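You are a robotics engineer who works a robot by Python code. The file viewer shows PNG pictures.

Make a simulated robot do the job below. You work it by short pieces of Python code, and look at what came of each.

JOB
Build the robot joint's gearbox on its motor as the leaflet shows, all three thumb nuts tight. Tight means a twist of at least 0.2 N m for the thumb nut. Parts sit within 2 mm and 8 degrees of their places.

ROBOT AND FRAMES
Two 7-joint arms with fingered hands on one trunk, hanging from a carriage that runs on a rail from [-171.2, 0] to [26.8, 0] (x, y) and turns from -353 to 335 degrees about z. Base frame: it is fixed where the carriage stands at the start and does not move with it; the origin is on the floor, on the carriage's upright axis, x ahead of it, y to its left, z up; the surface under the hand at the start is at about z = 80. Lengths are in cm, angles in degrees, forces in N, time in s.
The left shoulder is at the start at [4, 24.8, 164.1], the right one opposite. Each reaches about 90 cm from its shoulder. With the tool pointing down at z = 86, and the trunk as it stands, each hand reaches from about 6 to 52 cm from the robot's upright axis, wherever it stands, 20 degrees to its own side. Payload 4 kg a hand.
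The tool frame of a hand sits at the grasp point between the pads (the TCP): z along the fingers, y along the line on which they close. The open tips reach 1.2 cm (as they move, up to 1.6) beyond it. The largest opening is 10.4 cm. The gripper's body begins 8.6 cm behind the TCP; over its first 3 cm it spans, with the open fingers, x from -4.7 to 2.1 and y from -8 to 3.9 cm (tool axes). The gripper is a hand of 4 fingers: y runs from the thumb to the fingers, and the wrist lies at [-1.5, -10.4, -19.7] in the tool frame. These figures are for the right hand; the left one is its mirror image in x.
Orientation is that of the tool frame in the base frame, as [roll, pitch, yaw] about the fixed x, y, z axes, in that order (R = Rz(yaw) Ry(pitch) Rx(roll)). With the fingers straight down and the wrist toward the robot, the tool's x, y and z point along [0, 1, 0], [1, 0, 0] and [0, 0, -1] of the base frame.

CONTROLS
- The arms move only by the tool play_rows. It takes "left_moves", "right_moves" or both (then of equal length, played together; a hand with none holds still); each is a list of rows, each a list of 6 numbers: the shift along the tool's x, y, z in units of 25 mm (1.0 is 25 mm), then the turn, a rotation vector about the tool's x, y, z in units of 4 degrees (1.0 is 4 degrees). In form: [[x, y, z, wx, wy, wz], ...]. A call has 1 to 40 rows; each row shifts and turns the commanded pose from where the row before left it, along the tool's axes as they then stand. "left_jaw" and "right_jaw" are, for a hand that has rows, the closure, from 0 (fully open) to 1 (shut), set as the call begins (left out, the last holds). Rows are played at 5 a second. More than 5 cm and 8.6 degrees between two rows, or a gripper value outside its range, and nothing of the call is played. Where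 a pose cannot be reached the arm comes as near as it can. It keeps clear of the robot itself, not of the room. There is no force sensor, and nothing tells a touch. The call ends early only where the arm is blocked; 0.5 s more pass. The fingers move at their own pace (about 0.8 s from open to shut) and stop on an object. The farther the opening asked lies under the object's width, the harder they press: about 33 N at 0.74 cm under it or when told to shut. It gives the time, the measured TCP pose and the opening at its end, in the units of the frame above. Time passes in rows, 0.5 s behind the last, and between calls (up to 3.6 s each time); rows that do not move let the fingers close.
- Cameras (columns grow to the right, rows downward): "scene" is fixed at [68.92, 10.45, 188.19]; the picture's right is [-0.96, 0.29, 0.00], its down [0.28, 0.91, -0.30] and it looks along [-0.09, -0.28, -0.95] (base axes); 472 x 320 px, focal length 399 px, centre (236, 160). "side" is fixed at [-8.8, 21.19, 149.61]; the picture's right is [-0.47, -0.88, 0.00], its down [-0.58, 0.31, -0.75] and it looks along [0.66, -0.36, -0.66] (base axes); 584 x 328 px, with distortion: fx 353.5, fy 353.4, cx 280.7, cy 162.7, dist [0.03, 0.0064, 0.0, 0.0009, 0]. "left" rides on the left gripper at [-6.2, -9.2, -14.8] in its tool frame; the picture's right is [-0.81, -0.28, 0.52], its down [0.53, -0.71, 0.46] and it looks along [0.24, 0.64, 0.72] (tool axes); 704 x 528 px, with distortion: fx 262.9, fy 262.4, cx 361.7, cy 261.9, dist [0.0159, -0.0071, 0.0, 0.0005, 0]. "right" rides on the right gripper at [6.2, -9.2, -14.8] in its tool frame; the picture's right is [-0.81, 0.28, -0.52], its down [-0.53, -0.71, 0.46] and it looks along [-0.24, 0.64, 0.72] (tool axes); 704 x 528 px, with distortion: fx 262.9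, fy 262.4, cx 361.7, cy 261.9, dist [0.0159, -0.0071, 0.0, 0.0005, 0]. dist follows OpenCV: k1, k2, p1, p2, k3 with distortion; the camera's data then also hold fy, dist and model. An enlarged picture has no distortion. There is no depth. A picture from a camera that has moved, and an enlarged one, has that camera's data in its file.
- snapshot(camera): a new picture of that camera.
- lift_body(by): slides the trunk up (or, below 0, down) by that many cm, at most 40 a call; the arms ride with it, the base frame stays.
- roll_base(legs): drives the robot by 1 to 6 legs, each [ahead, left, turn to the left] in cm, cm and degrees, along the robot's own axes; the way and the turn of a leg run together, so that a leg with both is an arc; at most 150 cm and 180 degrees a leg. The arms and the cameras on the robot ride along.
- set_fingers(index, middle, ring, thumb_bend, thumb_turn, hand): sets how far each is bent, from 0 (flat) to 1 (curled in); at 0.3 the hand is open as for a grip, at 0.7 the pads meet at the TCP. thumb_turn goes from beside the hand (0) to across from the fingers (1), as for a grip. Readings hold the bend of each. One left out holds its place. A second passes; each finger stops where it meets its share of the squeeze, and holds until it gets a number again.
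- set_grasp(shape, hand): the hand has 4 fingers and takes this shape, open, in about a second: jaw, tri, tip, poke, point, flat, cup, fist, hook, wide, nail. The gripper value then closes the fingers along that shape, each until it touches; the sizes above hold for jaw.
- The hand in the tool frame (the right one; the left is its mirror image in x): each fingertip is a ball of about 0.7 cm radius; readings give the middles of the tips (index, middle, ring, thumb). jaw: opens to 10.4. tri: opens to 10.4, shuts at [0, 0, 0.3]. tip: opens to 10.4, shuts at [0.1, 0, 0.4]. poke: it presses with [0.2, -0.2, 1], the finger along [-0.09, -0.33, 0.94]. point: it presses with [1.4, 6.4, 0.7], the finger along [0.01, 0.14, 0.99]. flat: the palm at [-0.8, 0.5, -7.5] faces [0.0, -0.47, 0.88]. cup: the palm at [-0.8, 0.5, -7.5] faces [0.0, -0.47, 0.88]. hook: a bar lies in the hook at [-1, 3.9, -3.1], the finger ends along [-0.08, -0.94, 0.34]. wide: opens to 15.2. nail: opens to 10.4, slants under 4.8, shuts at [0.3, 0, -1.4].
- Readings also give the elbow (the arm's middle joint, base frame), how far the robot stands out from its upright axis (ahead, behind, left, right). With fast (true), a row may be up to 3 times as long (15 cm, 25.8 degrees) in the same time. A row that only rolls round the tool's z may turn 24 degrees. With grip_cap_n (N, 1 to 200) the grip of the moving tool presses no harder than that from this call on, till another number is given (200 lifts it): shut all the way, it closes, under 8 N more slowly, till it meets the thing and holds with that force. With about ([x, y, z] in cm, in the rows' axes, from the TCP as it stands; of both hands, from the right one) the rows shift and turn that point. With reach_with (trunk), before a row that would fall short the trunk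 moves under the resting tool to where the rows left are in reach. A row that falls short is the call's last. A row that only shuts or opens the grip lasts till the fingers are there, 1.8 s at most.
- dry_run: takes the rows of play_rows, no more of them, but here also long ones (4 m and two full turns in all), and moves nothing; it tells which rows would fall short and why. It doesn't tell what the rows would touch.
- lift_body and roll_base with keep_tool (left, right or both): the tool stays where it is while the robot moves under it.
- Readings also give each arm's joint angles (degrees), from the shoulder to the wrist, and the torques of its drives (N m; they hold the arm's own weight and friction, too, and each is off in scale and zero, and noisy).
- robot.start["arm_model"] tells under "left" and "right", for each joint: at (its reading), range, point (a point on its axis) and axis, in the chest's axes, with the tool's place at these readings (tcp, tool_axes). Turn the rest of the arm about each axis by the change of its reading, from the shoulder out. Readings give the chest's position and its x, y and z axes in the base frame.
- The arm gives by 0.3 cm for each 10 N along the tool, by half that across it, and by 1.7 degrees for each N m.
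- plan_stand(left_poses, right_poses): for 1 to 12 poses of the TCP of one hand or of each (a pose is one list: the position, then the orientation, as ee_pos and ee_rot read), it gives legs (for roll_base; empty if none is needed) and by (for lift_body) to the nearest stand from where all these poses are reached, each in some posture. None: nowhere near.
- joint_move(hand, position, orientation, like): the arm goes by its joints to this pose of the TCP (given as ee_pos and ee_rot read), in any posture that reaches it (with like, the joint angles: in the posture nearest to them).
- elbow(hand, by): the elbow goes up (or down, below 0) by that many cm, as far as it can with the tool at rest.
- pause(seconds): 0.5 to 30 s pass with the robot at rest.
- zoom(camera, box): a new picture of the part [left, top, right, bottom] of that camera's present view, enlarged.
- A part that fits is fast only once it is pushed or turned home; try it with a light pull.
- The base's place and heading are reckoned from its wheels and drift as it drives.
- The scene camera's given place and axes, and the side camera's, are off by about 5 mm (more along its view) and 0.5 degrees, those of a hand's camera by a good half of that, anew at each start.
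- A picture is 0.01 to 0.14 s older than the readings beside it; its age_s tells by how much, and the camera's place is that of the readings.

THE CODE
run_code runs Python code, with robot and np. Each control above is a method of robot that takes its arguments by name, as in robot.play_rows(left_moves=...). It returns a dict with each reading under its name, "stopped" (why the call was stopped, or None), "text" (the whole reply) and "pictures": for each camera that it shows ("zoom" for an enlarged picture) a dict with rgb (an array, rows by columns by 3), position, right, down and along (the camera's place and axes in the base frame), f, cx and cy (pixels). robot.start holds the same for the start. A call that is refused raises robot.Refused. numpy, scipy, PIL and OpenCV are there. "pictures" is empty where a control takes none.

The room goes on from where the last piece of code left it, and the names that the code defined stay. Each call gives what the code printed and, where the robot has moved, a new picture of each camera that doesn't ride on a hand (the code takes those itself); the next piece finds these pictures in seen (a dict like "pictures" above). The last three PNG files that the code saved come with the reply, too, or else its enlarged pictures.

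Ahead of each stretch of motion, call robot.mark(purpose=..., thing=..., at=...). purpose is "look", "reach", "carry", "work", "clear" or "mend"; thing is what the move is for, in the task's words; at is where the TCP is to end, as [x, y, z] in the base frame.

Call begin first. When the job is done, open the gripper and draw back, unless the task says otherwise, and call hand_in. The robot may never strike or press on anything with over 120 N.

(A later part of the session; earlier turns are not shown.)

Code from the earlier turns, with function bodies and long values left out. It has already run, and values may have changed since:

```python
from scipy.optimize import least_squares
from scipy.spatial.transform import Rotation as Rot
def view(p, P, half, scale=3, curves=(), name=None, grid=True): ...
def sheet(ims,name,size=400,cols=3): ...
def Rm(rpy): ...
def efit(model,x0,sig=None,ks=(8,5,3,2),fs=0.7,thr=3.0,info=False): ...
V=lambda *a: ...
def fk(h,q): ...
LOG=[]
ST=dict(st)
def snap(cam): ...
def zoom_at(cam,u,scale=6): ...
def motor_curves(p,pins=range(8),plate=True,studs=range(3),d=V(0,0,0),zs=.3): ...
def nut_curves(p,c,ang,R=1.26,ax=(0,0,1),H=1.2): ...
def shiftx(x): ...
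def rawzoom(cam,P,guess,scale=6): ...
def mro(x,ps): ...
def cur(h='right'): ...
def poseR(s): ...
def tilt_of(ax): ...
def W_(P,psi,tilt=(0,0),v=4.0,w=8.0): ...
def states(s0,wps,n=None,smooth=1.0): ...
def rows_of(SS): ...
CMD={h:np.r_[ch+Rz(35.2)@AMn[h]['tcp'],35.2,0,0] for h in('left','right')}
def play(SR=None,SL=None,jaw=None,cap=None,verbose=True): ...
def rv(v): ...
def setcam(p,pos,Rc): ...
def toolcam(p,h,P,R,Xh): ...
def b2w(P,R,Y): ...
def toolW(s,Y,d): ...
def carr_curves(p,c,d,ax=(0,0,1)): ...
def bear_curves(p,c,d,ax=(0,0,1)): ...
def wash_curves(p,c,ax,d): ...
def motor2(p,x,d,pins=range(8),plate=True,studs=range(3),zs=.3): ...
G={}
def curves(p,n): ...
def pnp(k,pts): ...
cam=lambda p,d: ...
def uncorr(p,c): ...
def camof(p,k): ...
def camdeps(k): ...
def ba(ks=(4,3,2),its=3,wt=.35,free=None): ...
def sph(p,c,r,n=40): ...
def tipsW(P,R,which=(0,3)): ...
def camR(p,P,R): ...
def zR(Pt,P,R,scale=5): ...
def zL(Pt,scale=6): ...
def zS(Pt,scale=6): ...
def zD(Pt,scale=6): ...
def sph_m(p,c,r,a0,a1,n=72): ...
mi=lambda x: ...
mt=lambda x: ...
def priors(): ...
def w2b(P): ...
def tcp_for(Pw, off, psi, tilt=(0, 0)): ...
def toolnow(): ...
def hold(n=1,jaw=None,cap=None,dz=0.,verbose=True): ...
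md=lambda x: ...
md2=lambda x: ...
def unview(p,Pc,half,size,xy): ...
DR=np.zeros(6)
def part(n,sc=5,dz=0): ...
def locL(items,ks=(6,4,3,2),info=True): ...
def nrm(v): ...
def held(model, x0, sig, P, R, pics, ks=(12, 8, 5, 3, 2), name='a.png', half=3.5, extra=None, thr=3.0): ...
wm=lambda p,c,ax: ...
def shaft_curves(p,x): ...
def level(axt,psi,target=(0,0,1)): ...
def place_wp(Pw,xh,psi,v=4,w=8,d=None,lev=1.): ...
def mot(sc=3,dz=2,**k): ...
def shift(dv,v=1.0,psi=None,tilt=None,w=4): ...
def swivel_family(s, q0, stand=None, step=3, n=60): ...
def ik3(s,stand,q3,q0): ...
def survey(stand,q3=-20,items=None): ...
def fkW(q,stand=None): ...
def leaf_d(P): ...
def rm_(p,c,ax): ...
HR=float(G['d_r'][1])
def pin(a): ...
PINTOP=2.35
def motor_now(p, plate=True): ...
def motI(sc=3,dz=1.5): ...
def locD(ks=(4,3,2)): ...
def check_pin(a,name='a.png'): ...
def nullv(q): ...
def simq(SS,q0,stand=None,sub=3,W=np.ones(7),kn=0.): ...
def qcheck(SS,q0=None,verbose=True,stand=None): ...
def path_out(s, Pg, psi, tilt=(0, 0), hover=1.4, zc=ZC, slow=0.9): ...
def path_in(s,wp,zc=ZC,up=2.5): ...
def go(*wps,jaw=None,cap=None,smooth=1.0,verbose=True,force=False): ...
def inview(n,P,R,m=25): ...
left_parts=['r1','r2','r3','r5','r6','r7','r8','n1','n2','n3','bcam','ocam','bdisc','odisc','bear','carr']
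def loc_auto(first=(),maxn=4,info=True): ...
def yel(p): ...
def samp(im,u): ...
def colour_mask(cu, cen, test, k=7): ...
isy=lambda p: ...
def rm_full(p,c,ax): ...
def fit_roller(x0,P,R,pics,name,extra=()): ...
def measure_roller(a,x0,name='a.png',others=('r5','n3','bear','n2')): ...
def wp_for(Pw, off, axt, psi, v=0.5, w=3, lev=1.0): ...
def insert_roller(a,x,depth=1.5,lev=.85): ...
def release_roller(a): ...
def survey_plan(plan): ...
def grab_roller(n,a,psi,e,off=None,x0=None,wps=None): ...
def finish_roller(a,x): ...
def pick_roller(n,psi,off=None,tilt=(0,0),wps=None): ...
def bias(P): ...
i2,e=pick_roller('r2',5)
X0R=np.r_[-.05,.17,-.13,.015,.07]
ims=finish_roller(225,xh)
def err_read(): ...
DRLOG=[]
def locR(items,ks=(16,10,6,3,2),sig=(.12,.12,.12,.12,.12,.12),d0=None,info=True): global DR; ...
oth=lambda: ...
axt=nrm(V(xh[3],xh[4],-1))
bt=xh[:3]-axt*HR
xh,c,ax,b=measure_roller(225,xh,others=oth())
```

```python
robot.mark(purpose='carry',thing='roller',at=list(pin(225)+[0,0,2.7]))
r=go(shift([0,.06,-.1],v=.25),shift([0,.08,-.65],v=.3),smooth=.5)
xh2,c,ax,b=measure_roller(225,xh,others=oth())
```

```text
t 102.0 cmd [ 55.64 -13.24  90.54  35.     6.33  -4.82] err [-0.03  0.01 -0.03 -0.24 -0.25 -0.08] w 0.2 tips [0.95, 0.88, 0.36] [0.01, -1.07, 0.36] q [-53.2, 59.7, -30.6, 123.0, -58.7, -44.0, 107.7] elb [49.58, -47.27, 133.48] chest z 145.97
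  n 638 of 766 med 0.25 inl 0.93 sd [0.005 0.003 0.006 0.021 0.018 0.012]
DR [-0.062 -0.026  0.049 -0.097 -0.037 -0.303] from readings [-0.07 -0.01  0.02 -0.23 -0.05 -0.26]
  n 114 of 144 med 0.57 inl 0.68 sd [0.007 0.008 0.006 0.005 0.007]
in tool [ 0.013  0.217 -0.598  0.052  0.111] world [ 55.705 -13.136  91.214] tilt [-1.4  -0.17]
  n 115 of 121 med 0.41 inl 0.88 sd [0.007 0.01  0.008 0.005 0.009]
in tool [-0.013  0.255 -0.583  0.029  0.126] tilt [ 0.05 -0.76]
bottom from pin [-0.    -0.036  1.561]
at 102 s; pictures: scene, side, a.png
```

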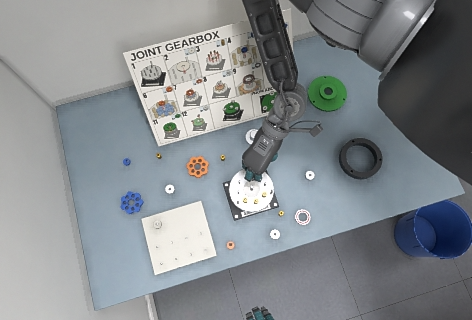

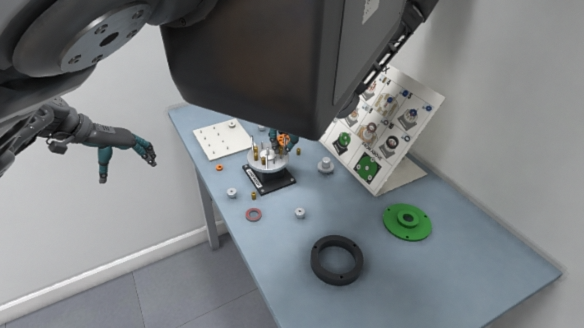

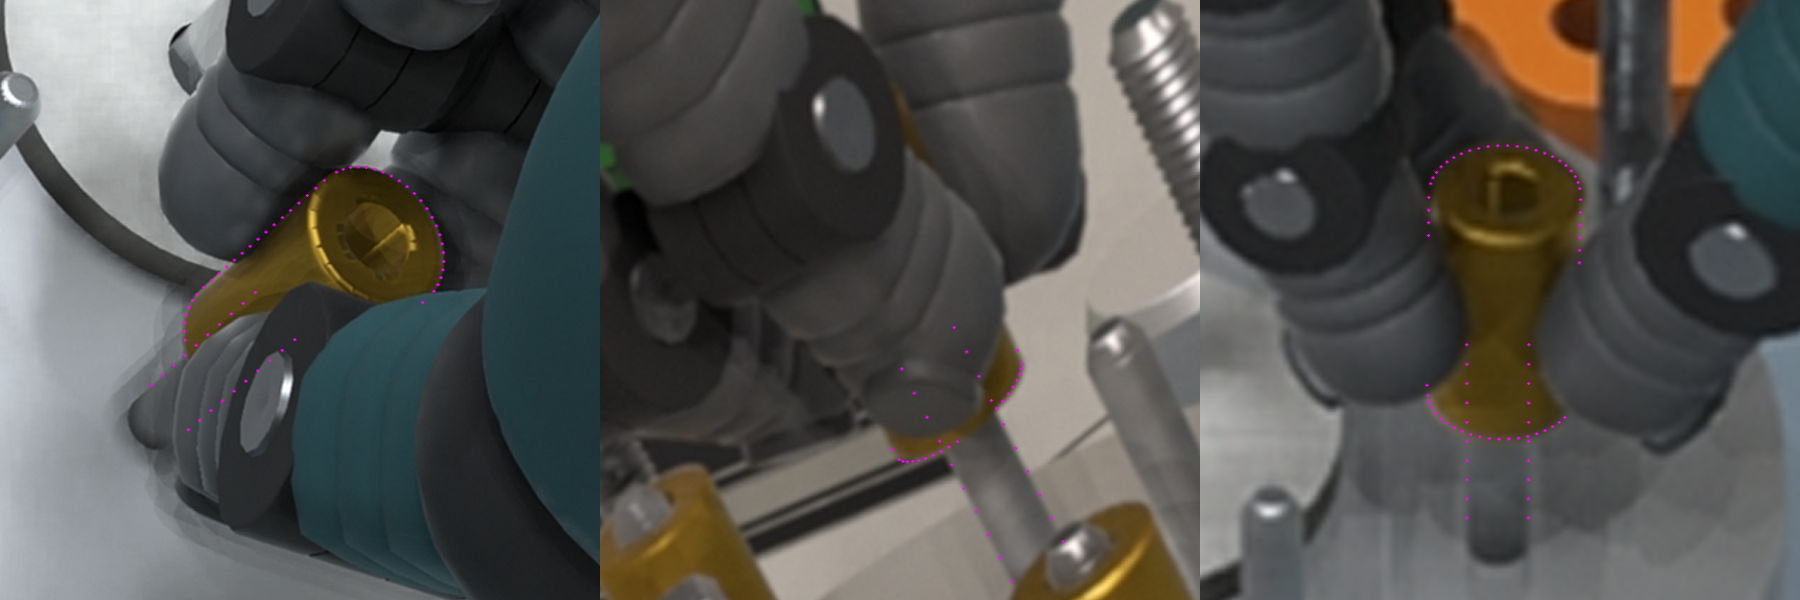

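```python
ims=release_roller(225)
i2,e=pick_roller('r1',0); sheet(ims+i2,'a.png',450,4)
```

```text
t 103.3 cmd [ 55.64 -13.24  90.54  35.     6.33  -4.82] err [-0.04  0.03 -0.01 -0.24 -0.25 -0.08] w 1.7 tips [0.73, 1.51, 0.39] [-0.03, -1.72, 0.3] q [-53.2, 59.8, -30.6, 123.0, -58.7, -44.0, 107.7] elb [49.58, -47.27, 133.48] chest z 145.97
t 106.7 cmd [ 79.68 -28.83  81.85   0.     0.     0.  ] err [ 0.12  0.11  0.04  0.1   0.   -0.3 ] w 1.69 tips [0.73, 1.51, 0.39] [-0.03, -1.72, 0.3] q [-30.3, 62.6, -26.3, 88.5, -18.6, -31.0, 112.7] elb [55.61, -44.81, 130.8] chest z 146.3
  n 488 of 648 med 0.28 inl 0.89 sd [0.002 0.001 0.006 0.041 0.023 0.006]
DR [ 0.063  0.02   0.061 -0.058 -0.29   0.078] from readings [ 0.08  0.09  0.09  0.   -0.3   0.1 ]
roller off by [-0.05 -0.03 -0.02]
at 107 s; pictures: scene, side, a.png
```

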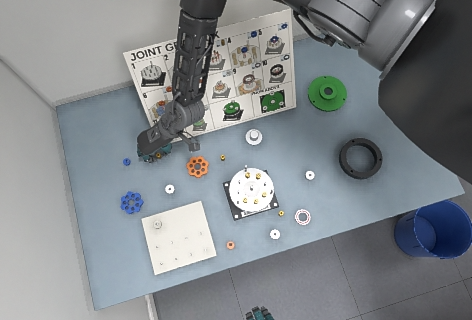

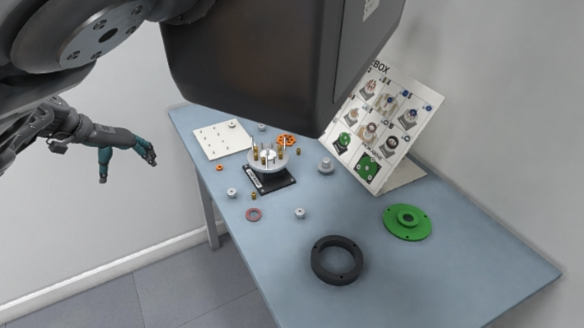

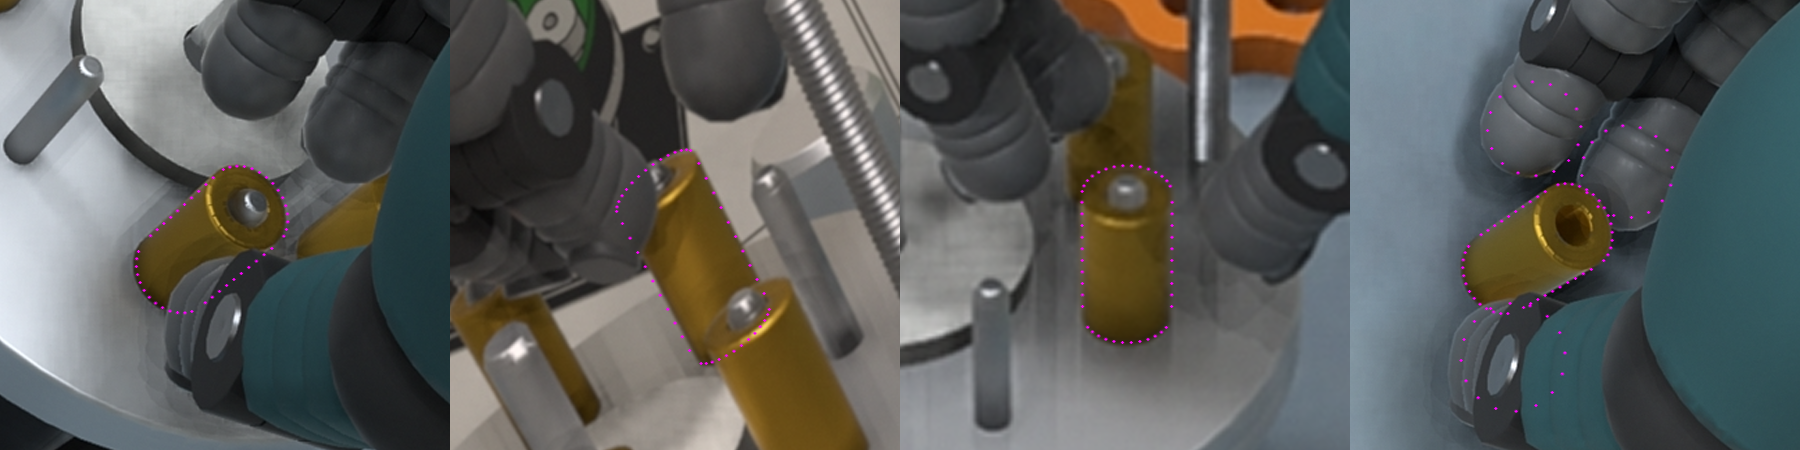

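```python
def finish_roller(a,x,b):
    e=b-pin(a); axt=nrm(V(x[3],x[4],-1)); tilt=np.degrees(np.linalg.norm((toolW(CMD['right'],G['Y'],DR)[1]@axt)[:2])); psi=CMD['right'][3]
    if np.linalg.norm(e[:2])>.09 or tilt>3:
        go(wp_for(pin(a)+[0,0,PINTOP+.12],x[:3]-axt*HR,axt,psi,lev=.8,v=.3,w=2.5),smooth=.5)
        x,c,ax,b=measure_roller(a,x,others=oth(),name='c.png'); e=b-pin(a)
        if np.linalg.norm(e[:2])>.2: raise RuntimeError('off')
    go(shift([-.7*e[0],-.7*e[1],min(0,PINTOP-.05-e[2])],v=.3),shift([-.7*e[0],-.7*e[1],1.5-e[2]],v=.4),smooth=.5)
    P,R=locR([motI(2.5,1)]+[part(n) for n in oth()],info=False); c_=P+R@V(0,.1,.8); ps=[zR(c_,P,R,6),zL(c_),zD(c_)]
    x2,c,ax=fit_roller(x,P,R,ps,'c.png'); b=c-ax*HR-pin(a); print('inserted: bottom',np.round(b,2))
    if b[2]>1.8 or np.linalg.norm(b[:2])>.12 or np.abs(x2[:3]-x[:3]).max()>.2: raise RuntimeError('not on the pin')
    return release_roller(a)
xh,c,ax,b=grab_roller('r1',315,5,e,x0=X0R)
```

```text
t 108.0 cmd [ 79.68 -28.83  81.85   0.     0.     0.  ] err [ 0.08  0.12  0.04  0.1   0.1  -0.3 ] w 0.18 tips [0.89, 0.72, 0.53] [0.02, -1.0, 0.28] q [-30.4, 62.6, -26.3, 88.6, -18.7, -31.0, 112.8] elb [55.61, -44.81, 130.8] chest z 146.3
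t 111.1 cmd [ 60.7  -13.1   92.13   5.     1.2   -3.91] err [-0.13 -0.1   0.06 -0.02 -0.28  0.18] w 0.17 tips [0.94, 0.68, 0.42] [0.02, -1.0, 0.28] q [-41.8, 56.3, -33.6, 127.6, -35.3, -67.9, 107.8] elb [50.35, -45.7, 129.88] chest z 146.29
  n 630 of 800 med 0.35 inl 0.88 sd [0.004 0.003 0.007 0.021 0.018 0.01 ]
DR [-0.107 -0.024  0.16  -0.189  0.242 -0.022] from readings [-0.17 -0.12  0.11 -0.27  0.18 -0.03]
  n 121 of 144 med 0.82 inl 0.57 sd [0.01  0.01  0.006 0.007 0.009]
in tool [-0.018  0.149 -0.264  0.082  0.064] world [ 60.731 -13.069  92.564] tilt [-0.44  3.98]
  n 117 of 127 med 0.45 inl 0.85 sd [0.01  0.009 0.007 0.007 0.008]
in tool [-0.189  0.212 -0.214 -0.004  0.092] tilt [ 1.6  -0.81]
bottom from pin [-0.096 -0.13   2.874]
at 111 s; pictures: scene, side, b.png
```

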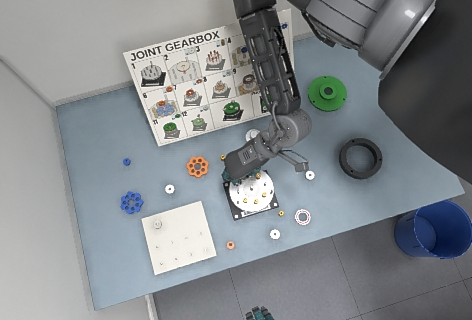

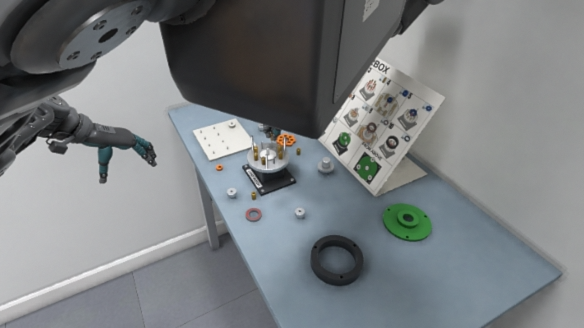

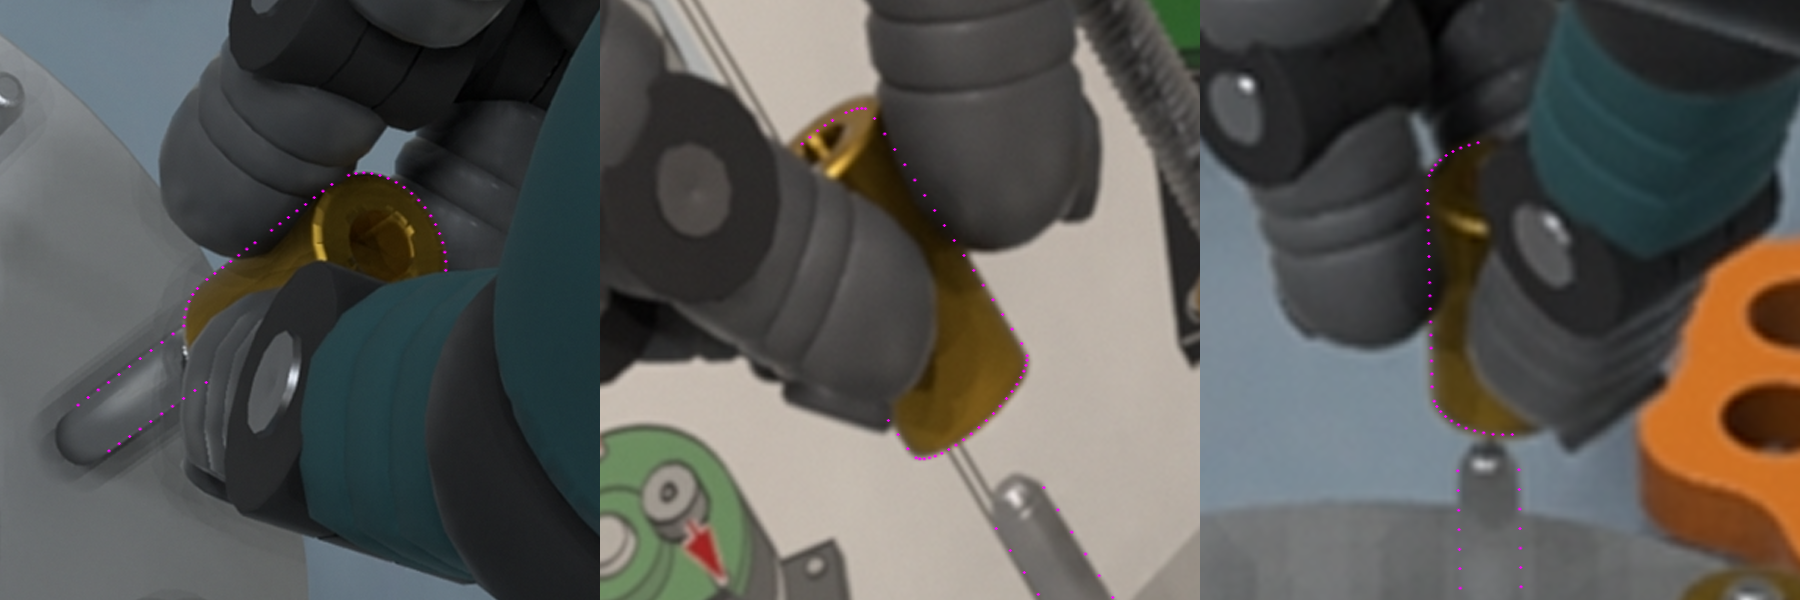

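```python
ims=finish_roller(315,xh,b); sheet(ims,'a.png',450,3)
for ps in(-15,0,15): survey_plan([('r3',ps,0,10),('r5',40,180,30)])
```

```text
t 112.0 cmd [ 60.75 -12.95  91.72   5.     0.56  -5.19] err [-0.02 -0.03  0.12  0.09  0.09  0.13] w 0.01 tips [0.94, 0.68, 0.42] [0.02, -1.0, 0.28] q [-41.2, 54.7, -34.4, 126.2, -37.3, -68.2, 107.6] elb [49.33, -45.2, 129.39] chest z 146.29
  n 611 of 800 med 0.34 inl 0.87 sd [0.004 0.003 0.007 0.021 0.018 0.01 ]
DR [-0.013 -0.064  0.105  0.051  0.207  0.017] from readings [-0.06 -0.05  0.17  0.09  0.13  0.1 ]
  n 115 of 142 med 0.68 inl 0.66 sd [0.011 0.01  0.006 0.007 0.008]
in tool [-0.157  0.115 -0.216 -0.006  0.025] world [ 60.855 -13.098  92.051] tilt [-3.53 -0.8 ]
  n 114 of 127 med 0.47 inl 0.91 sd [0.01  0.01  0.007 0.006 0.007]
in tool [-0.195  0.17  -0.18  -0.033  0.051] tilt [-1.9  -2.22]
bottom from pin [0.137 0.025 2.38 ]
t 113.1 cmd [ 60.66 -12.97  90.84   5.     0.56  -5.19] err [ 0.05  0.04 -0.04 -0.   -0.02  0.22] w 0.05 tips [0.94, 0.68, 0.42] [0.02, -1.0, 0.28] q [-40.4, 53.5, -34.9, 124.5, -37.9, -67.3, 107.5] elb [49.2, -45.16, 128.74] chest z 146.29
  n 108 of 122 med 0.32 inl 0.86 sd [0.008 0.01  0.008 0.006 0.008]
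in tool [-0.15   0.206 -0.18   0.02   0.1  ] tilt [0.64 1.04]
inserted: bottom [0.03 0.   1.48]
t 114.4 cmd [ 60.66 -12.97  90.84   5.     0.56  -5.19] err [ 0.06  0.09 -0.02  0.09  0.09  0.23] w 1.78 tips [0.91, 1.59, 0.49] [0.04, -1.65, 0.31] q [-40.4, 53.5, -34.9, 124.5, -37.9, -67.3, 107.6] elb [49.2, -45.16, 128.74] chest z 146.29
r3 0
ok  end [-42  50 -29 107 -30 -60 123] j1min -52 j2 50 62 j4 106 132 |j5| 37 j6 -74 -59 |j7| 123 elbow y -47 step 5 rows 11
ok  end [-36  55 -34 126 -27 -64  98] j1min -51 j2 50 62 j4 106 132 |j5| 29 j6 -73 -59 |j7| 123 elbow y -47 step 7 rows 12
r5 180
ok  end [-26  42 -51 107 -41 -46  83] j1min -36 j2 41 58 j4 107 133 |j5| 41 j6 -66 -45 |j7| 98 elbow y -45 step 6 rows 12
ok  end [-39  60 -43 127 -39 -56  95] j1min -40 j2 41 63 j4 107 134 |j5| 41 j6 -59 -45 |j7| 95 elbow y -46 step 7 rows 11
r3 0
ok  end [-43  55 -31 106 -36 -51 121] j1min -54 j2 53 70 j4 106 132 |j5| 37 j6 -69 -51 |j7| 122 elbow y -47 step 6 rows 11
ok  end [-35  55 -34 126 -27 -64  98] j1min -53 j2 55 70 j4 106 132 |j5| 36 j6 -67 -51 |j7| 121 elbow y -47 step 7 rows 12
r5 180
ok  end [-26  42 -51 107 -41 -46  83] j1min -36 j2 41 58 j4 107 133 |j5| 41 j6 -66 -46 |j7| 98 elbow y -45 step 6 rows 12
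ok  end [-39  60 -43 127 -39 -56  95] j1min -40 j2 41 63 j4 107 134 |j5| 41 j6 -59 -46 |j7| 95 elbow y -46 step 7 rows 11
r3 0
ok  end [-43  60 -33 105 -44 -42 120] j1min -55 j2 53 78 j4 104 131 |j5| 44 j6 -69 -42 |j7| 122 elbow y -47 step 10 rows 11
ok  end [-36  55 -34 126 -27 -64  98] j1min -54 j2 55 77 j4 104 132 |j5| 44 j6 -66 -42 |j7| 122 elbow y -47 step 8 rows 12
r5 180
ok  end [-26  42 -51 107 -41 -46  83] j1min -36 j2 41 58 j4 107 133 |j5| 41 j6 -66 -45 |j7| 98 elbow y -45 step 6 rows 12
ok  end [-39  60 -43 127 -39 -56  95] j1min -40 j2 41 63 j4 107 134 |j5| 41 j6 -59 -45 |j7| 95 elbow y -46 step 7 rows 11
at 114 s; pictures: scene, side, c.png, a.png
```

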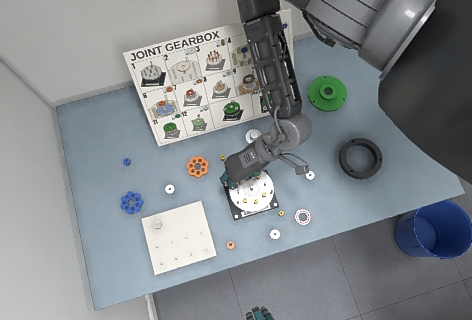

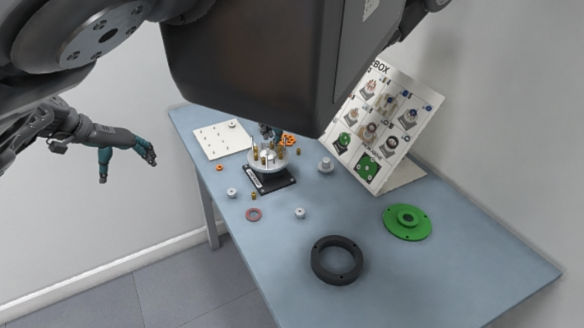

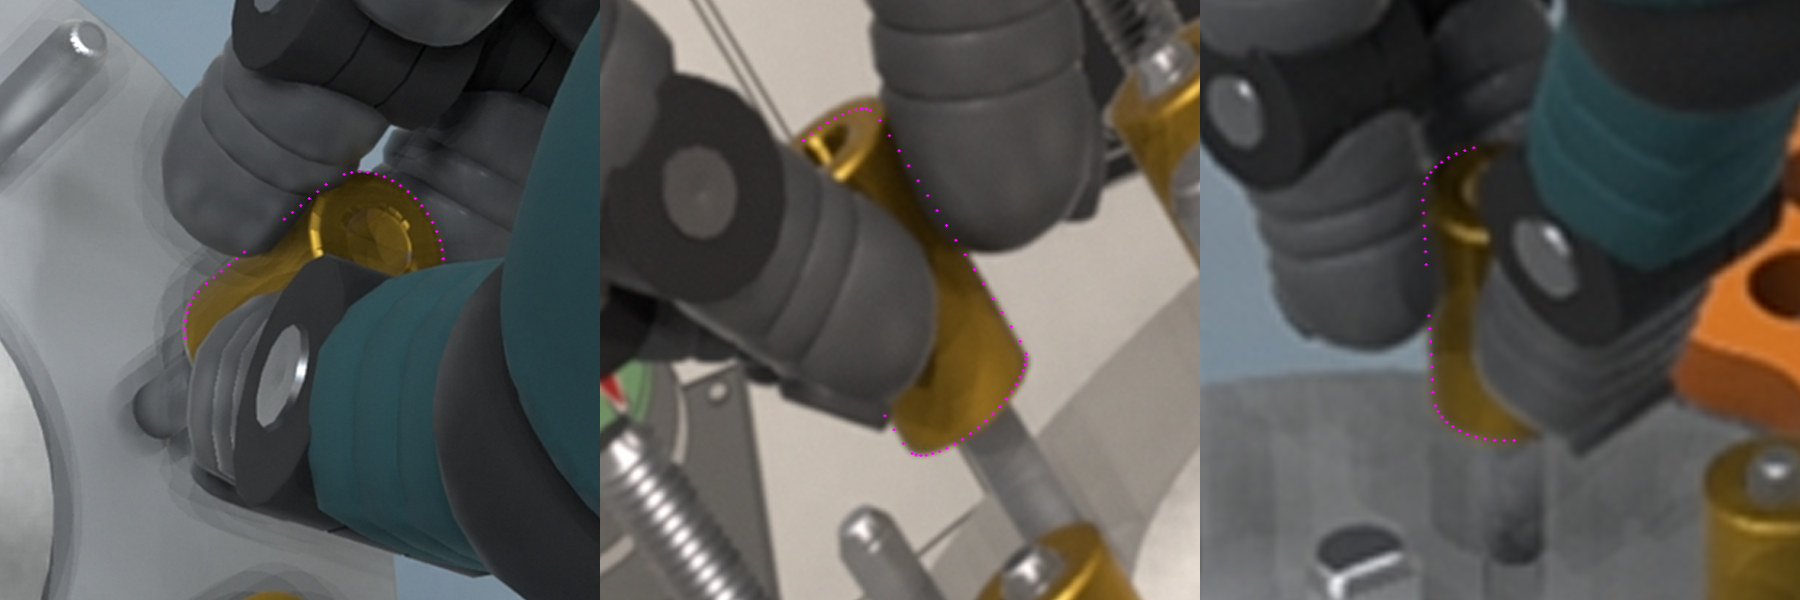

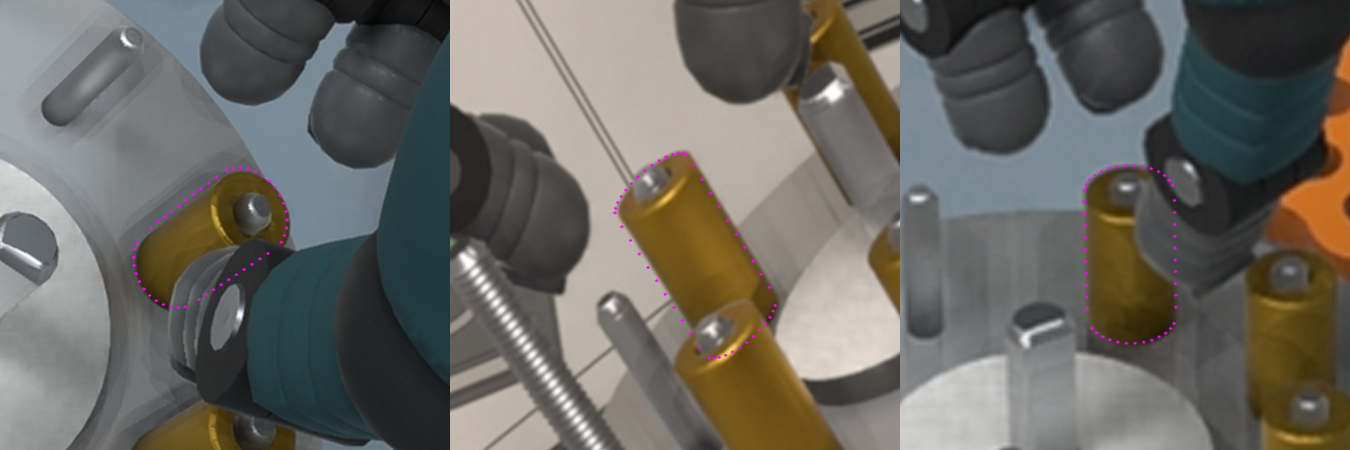

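```python
DRM=V(-.03,-.02,.08,0,0,0)
def wp_for(Pw,off,axt,psi,v=.5,w=3,lev=1.,keep=.45):
    s=CMD['right']; t0=s[4:]; d=DRM+keep*(DR-DRM)
    f=lambda t:(toolW(np.r_[s[:3],psi,t],G['Y'],d)[1]@nrm(axt))[:2]
    t=least_squares(f,t0).x; t=t0+(t-t0)*lev
    P,R=toolW(np.r_[s[:3],psi,t],G['Y'],d)
    return W_(s[:3]+(np.array(Pw)-(P+R@off)),psi,t,v,w)
def bias(P): return V(-.01,-.02,.08)
i2,e=pick_roller('r3',0); sheet(i2,'a.png',450,1)
```

```text
t 117.2 cmd [ 62.52 -22.94  81.85   0.     0.     0.  ] err [-0.28  0.07  0.02 -0.    0.    0.2 ] w 1.73 tips [0.91, 1.59, 0.49] [0.04, -1.65, 0.31] q [-41.1, 56.9, -34.0, 106.6, -35.6, -52.4, 122.5] elb [50.83, -45.49, 129.76] chest z 145.8
  n 371 of 448 med 0.31 inl 0.97 sd [0.008 0.007 0.013 0.034 0.017 0.015]
DR [-0.14  -0.     0.067 -0.027  0.162  0.001] from readings [-0.32  0.05  0.07  0.    0.2  -0.  ]
roller off by [-0.02  0.13 -0.01]
at 117 s; pictures: scene, side, a.png
```

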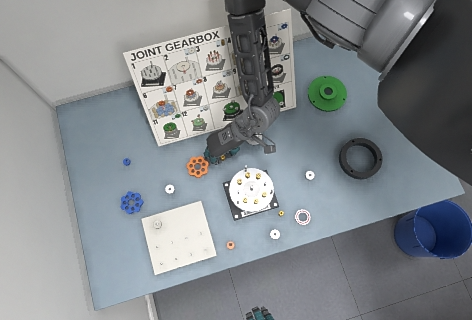

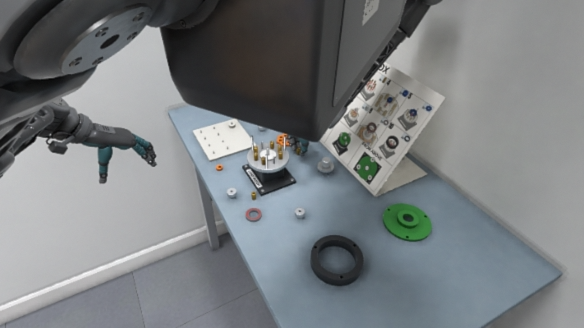

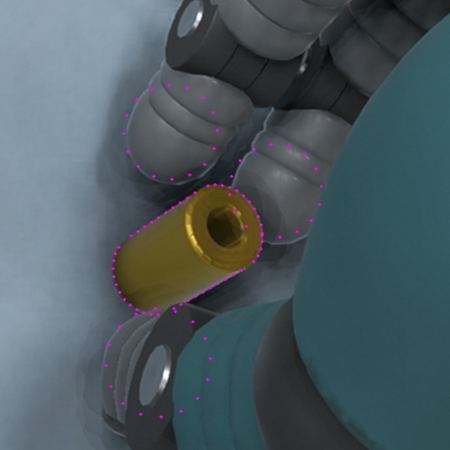

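```python
X0R=np.r_[-.1,.19,-.15,0,.075]
xh,c,ax,b=grab_roller('r3',0,0,e,x0=X0R)
```

```text
t 118.4 cmd [ 62.52 -22.94  81.85   0.     0.     0.  ] err [-0.29  0.07  0.03 -0.    0.    0.2 ] w 0.0 tips [0.95, 0.72, 0.46] [-0.05, -0.92, 0.28] q [-41.2, 57.0, -34.0, 106.6, -35.6, -52.4, 122.5] elb [50.83, -45.49, 129.76] chest z 145.8
t 121.1 cmd [ 61.74 -10.49  92.11   0.     0.    -4.29] err [-0.14  0.14  0.01 -0.3   0.08 -0.01] w 0.0 tips [0.95, 0.72, 0.46] [0.05, -0.92, 0.39] q [-34.0, 51.0, -37.4, 126.2, -32.5, -74.6, 105.2] elb [49.79, -43.62, 126.58] chest z 146.05
  n 639 of 832 med 0.37 inl 0.91 sd [0.004 0.005 0.007 0.027 0.018 0.01 ]
DR [-0.005  0.046  0.094  0.043 -0.009 -0.188] from readings [-0.18  0.12  0.06  0.1  -0.01 -0.3 ]
  n 120 of 143 med 0.85 inl 0.53 sd [0.009 0.009 0.007 0.006 0.008]
in tool [-0.08   0.244 -0.148  0.002  0.031] world [ 61.975 -10.461  92.369] tilt [-2.5   0.05]
  n 93 of 101 med 0.51 inl 0.9 sd [0.01  0.01  0.008 0.007 0.008]
in tool [-0.12   0.3   -0.115 -0.037  0.049] tilt [-1.47 -2.15]
bottom from pin [0.181 0.104 2.699]
at 121 s; pictures: scene, side, b.png
```

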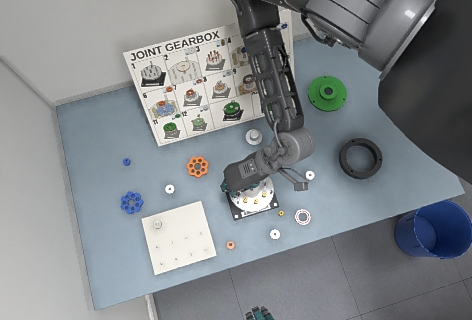

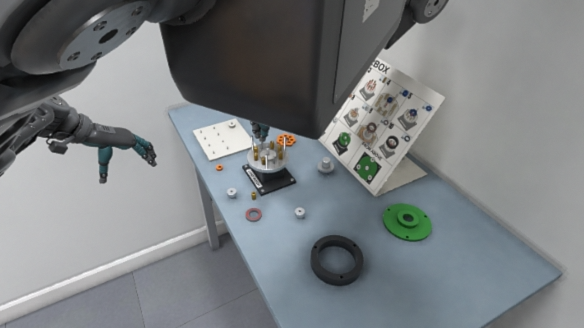

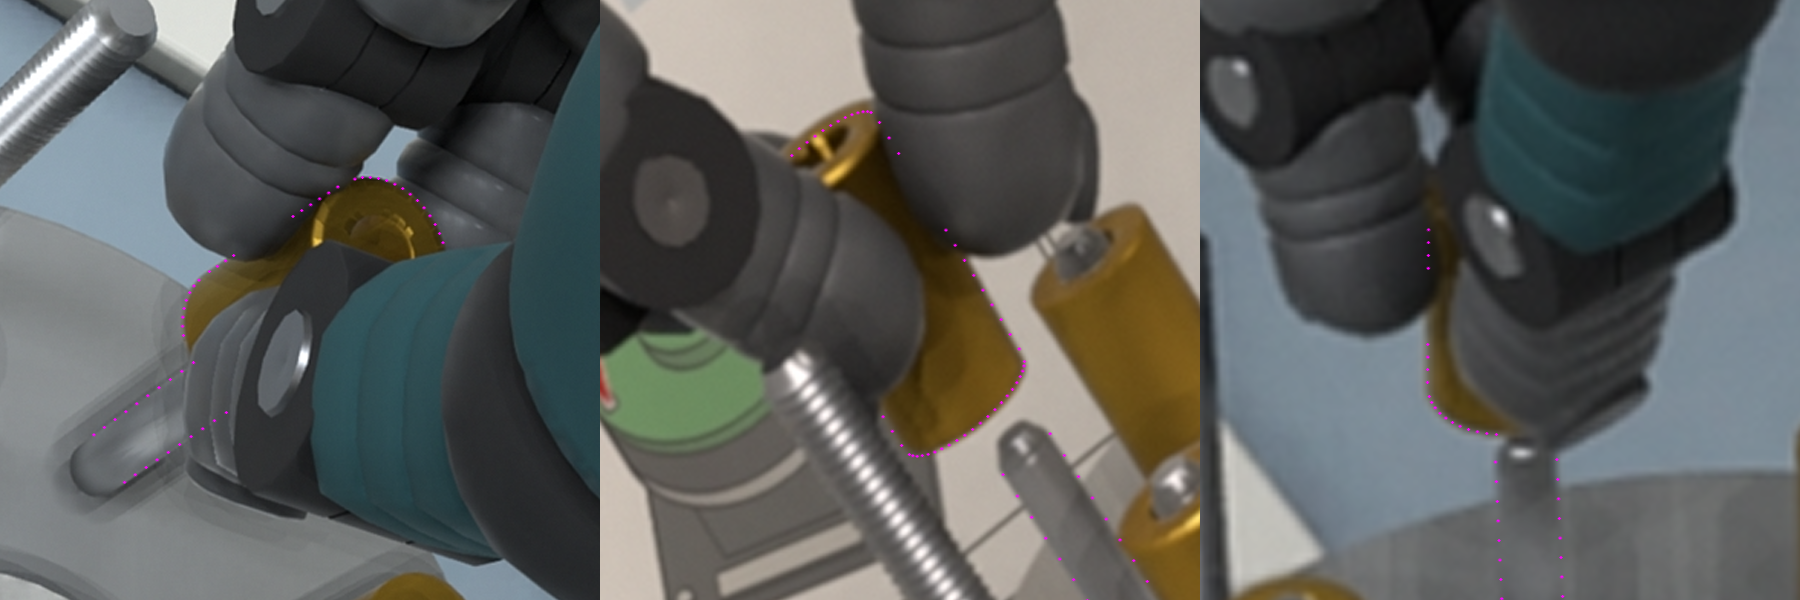

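```python
ims=finish_roller(0,xh,b); sheet(ims,'a.png',450,3)
lean=V(np.cos(np.radians(135))*np.sin(np.radians(15)),np.sin(np.radians(135))*np.sin(np.radians(15)),np.cos(np.radians(15))); tl5=tilt_of(lean)
off5=V(.03,.13,-.25); Pg=tcp_for(G['r5'],off5,48,tl5); s=CMD['right']
wps=[W_(V(s[0],s[1],94.6),s[3],s[4:],v=2.5),W_(V(Pg[0]-1.3,Pg[1]+1.5,94.6),45,tl5,v=4),W_(Pg+[-.7,.8,5],48,tl5,v=3),W_(Pg+[0,0,2.2],48,tl5,v=2)]
qcheck(states(s,wps+[W_(Pg,48,tl5)]))
```

```text
t 121.9 cmd [ 61.62 -10.5   91.89   0.    -1.7   -3.12] err [-0.02  0.07  0.03 -0.15 -0.21  0.13] w 0.0 tips [0.95, 0.72, 0.46] [0.05, -0.92, 0.39] q [-32.8, 50.2, -37.5, 126.0, -30.3, -76.0, 102.4] elb [49.57, -43.04, 126.3] chest z 146.05
  n 659 of 832 med 0.41 inl 0.89 sd [0.004 0.005 0.007 0.028 0.017 0.01 ]
DR [ 0.007  0.081  0.042  0.121  0.199 -0.145] from readings [-0.06  0.05  0.08 -0.2   0.12 -0.16]
  n 120 of 144 med 0.8 inl 0.58 sd [0.01  0.008 0.007 0.007 0.007]
in tool [-0.08   0.243 -0.147 -0.005  0.015] world [ 61.864 -10.43   92.095] tilt [-2.07  1.29]
  n 84 of 95 med 0.34 inl 0.93 sd [0.01  0.01  0.008 0.006 0.008]
in tool [-0.12   0.3   -0.111 -0.029  0.043] tilt [-0.43 -0.1 ]
bottom from pin [0.032 0.059 2.421]
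t 122.9 cmd [ 61.6  -10.54  90.97   0.    -1.7   -3.12] err [-0.09  0.12  0.07 -0.15 -0.11  0.12] w 0.0 tips [0.95, 0.72, 0.46] [0.12, -0.82, 0.34] q [-32.4, 49.3, -37.8, 124.3, -30.8, -75.0, 102.7] elb [49.44, -43.05, 125.67] chest z 146.05
  n 83 of 94 med 0.35 inl 0.9 sd [0.01  0.01  0.008 0.006 0.008]
in tool [-0.108  0.356 -0.129 -0.005  0.089] tilt [2.16 1.5 ]
inserted: bottom [-0.02 -0.01  1.59]
t 124.1 cmd [ 61.6  -10.54  90.97   0.    -1.7   -3.12] err [-0.1   0.13  0.08 -0.15 -0.11  0.12] w 2.04 tips [0.91, 1.68, 0.36] [0.09, -1.7, 0.24] q [-32.4, 49.3, -37.8, 124.3, -30.8, -75.1, 102.7] elb [49.44, -43.05, 125.67] chest z 146.05
ok  end [-19  40 -60 106 -44 -59  72] j1min -33 j2 39 52 j4 105 131 |j5| 43 j6 -78 -58 |j7| 102 elbow y -43 step 7 rows 14
at 124 s; pictures: scene, side, c.png, a.png
```

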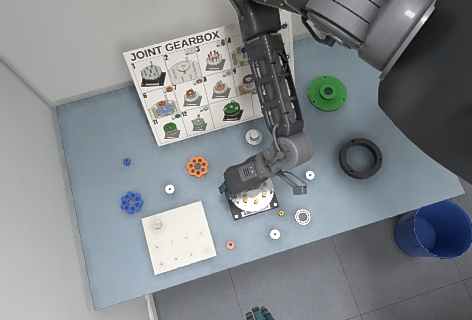

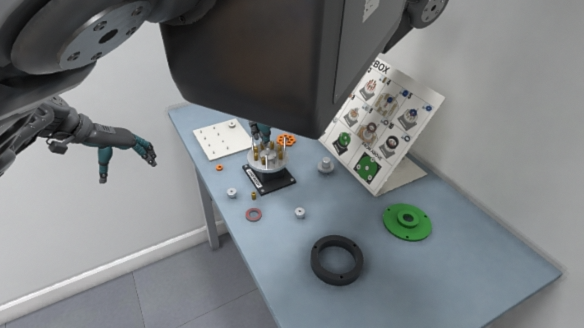

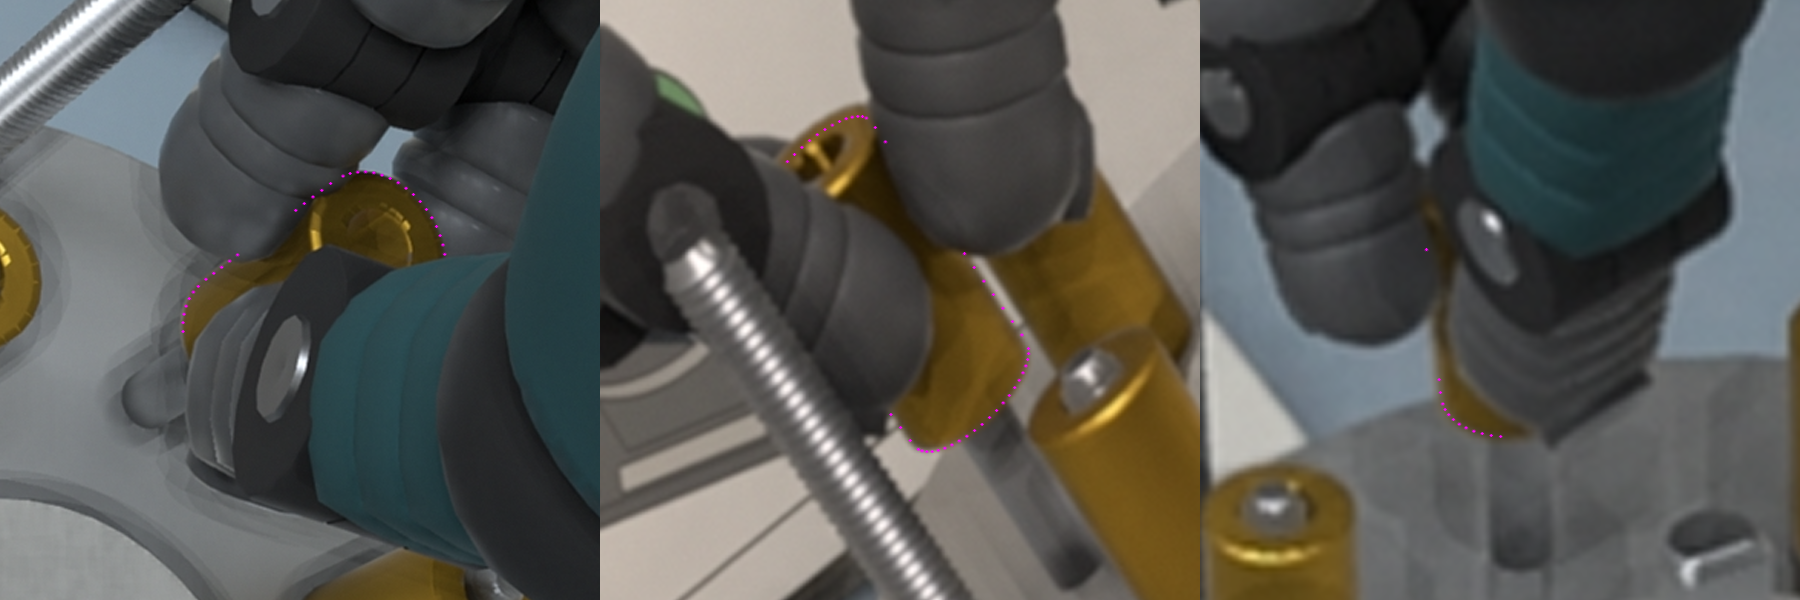

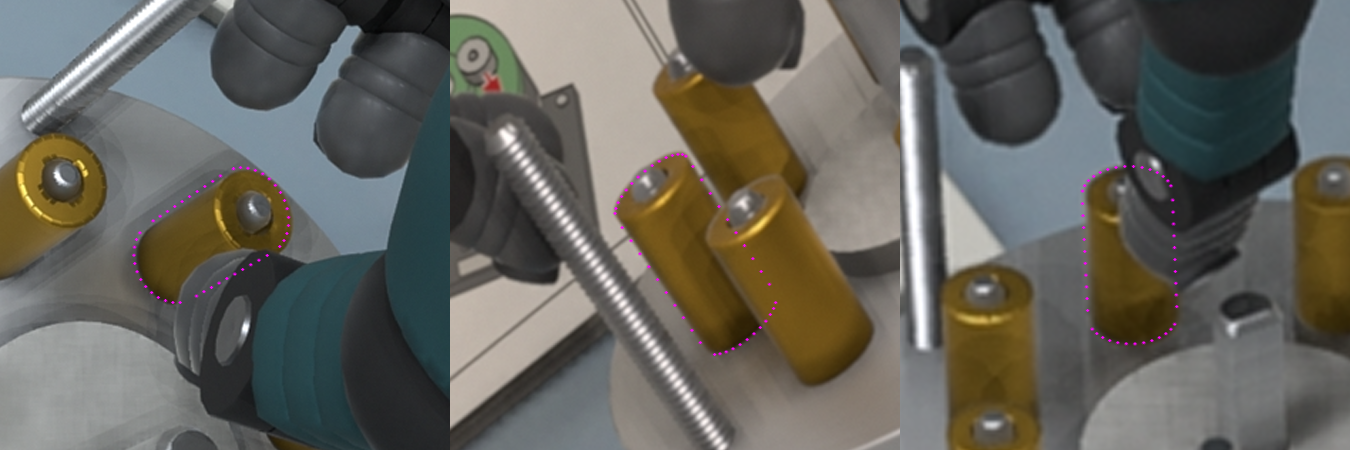

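```python
i2,e=pick_roller('r5',48,off5,tl5,wps=wps)
i2+=[view(zL(G['r5']+[0,0,5],3),G['r5']+[0,0,5],10,2),view(zD(G['r5']+[0,0,5],4),G['r5']+[0,0,5],10,2)]
sheet(i2,'a.png',600,3)
```

```text
t 127.6 cmd [ 52.06  -3.2   81.82  48.   -10.61 -10.61] err [-0.09 -0.16  0.04 -0.21 -0.12 -0.05] w 2.04 tips [0.85, 1.57, 0.37] [0.09, -1.7, 0.24] q [-19.1, 39.5, -60.6, 105.7, -43.8, -59.3, 72.1] elb [48.96, -37.48, 120.22] chest z 146.08
  n 268 of 518 med 0.35 inl 0.91 sd [0.005 0.002 0.007 0.057 0.063 0.018]
DR [-0.142 -0.04   0.091 -0.356 -0.307 -0.215] from readings [-0.13 -0.18  0.09 -0.08 -0.09 -0.2 ]
roller off by [-0.08  0.1   0.03]
at 128 s; pictures: scene, side, a.png
```

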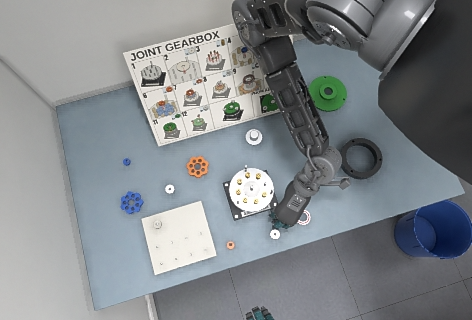

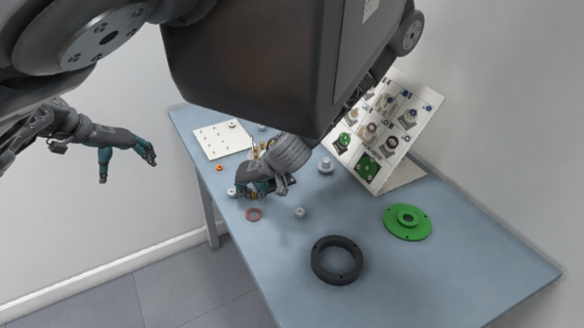

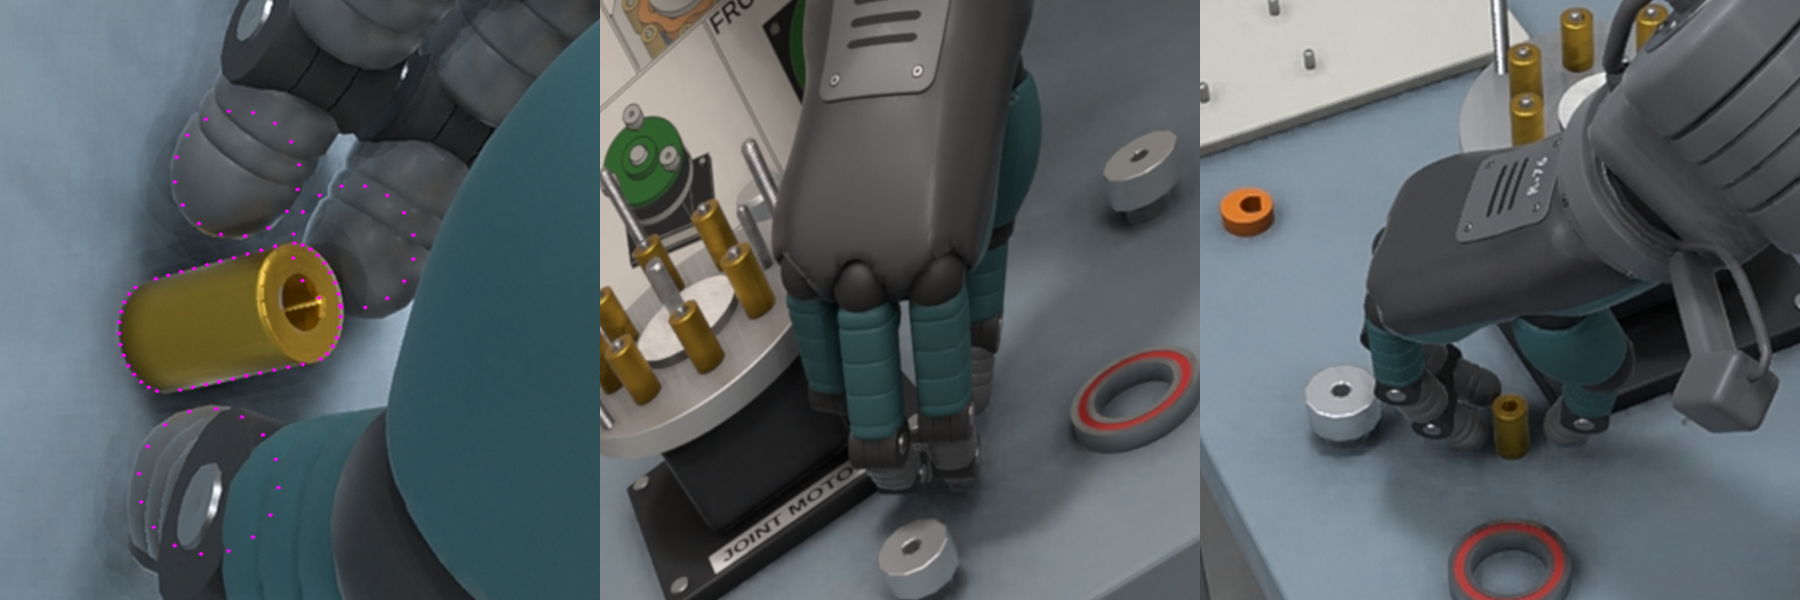

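```python
r=hold(1,jaw=1.0,cap=4); left_parts.remove('r5')
robot.mark(purpose='carry',thing='roller',at=list(pin(180)+[0,0,3.4]))
x0=np.r_[-.15,.2,-.2,-.2,.06]; s=CMD['right']
wp=place_wp(pin(180)+[0,0,PINTOP+.55+HR],x0,10,v=1.5,d=DRM)
r=go(W_(s[:3]+[0,0,2.2],48,tl5,v=1.5),W_(s[:3]+[-.7,.8,5],48,tl5,v=3),W_(V(s[0]-1.3,s[1]+1.3,94.9),40,tl5,v=3.5),W_(V(wp[0][0],wp[0][1],95),10,wp[0][4:],v=3.5),wp)
xh,c,ax,b=measure_roller(180,x0,others=oth(),name='b.png')
```

```text
t 129.1 cmd [ 52.06  -3.2   81.82  48.   -10.61 -10.61] err [-0.06 -0.14  0.09 -0.21 -0.12 -0.05] w 0.17 tips [0.85, 0.66, 0.4] [0.05, -1.21, 0.33] q [-19.1, 39.5, -60.5, 105.8, -43.8, -59.4, 72.0] elb [48.96, -37.48, 120.22] chest z 146.08
t 132.2 cmd [ 54.52 -10.49  92.23  10.   -10.54  -5.3 ] err [ 0.05  0.12 -0.02  0.32 -0.12  0.15] w 0.2 tips [0.85, 0.66, 0.4] [-0.11, -1.14, 0.27] q [-34.2, 45.2, -47.1, 127.0, -42.0, -83.6, 91.5] elb [46.46, -42.45, 124.77] chest z 146.08
  n 606 of 817 med 0.33 inl 0.88 sd [0.005 0.005 0.006 0.029 0.023 0.011]
DR [-0.015  0.129  0.115 -0.194  0.137  0.204] from readings [ 0.01  0.1   0.03 -0.15  0.21  0.29]
  n 109 of 142 med 2.27 inl 0.32 sd [0.01  0.013 0.011 0.009 0.012]
in tool [-0.092  0.161 -0.152 -0.133  0.044] world [ 54.669 -10.33   92.517] tilt [-1.4   3.68]
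  n 130 of 152 med 0.32 inl 0.9 sd [0.008 0.007 0.006 0.006 0.006]
in tool [-0.072 -0.034 -0.235 -0.189  0.097] tilt [2.08 1.19]
bottom from pin [-0.306  0.146  2.942]
at 132 s; pictures: scene, side, b.png
```

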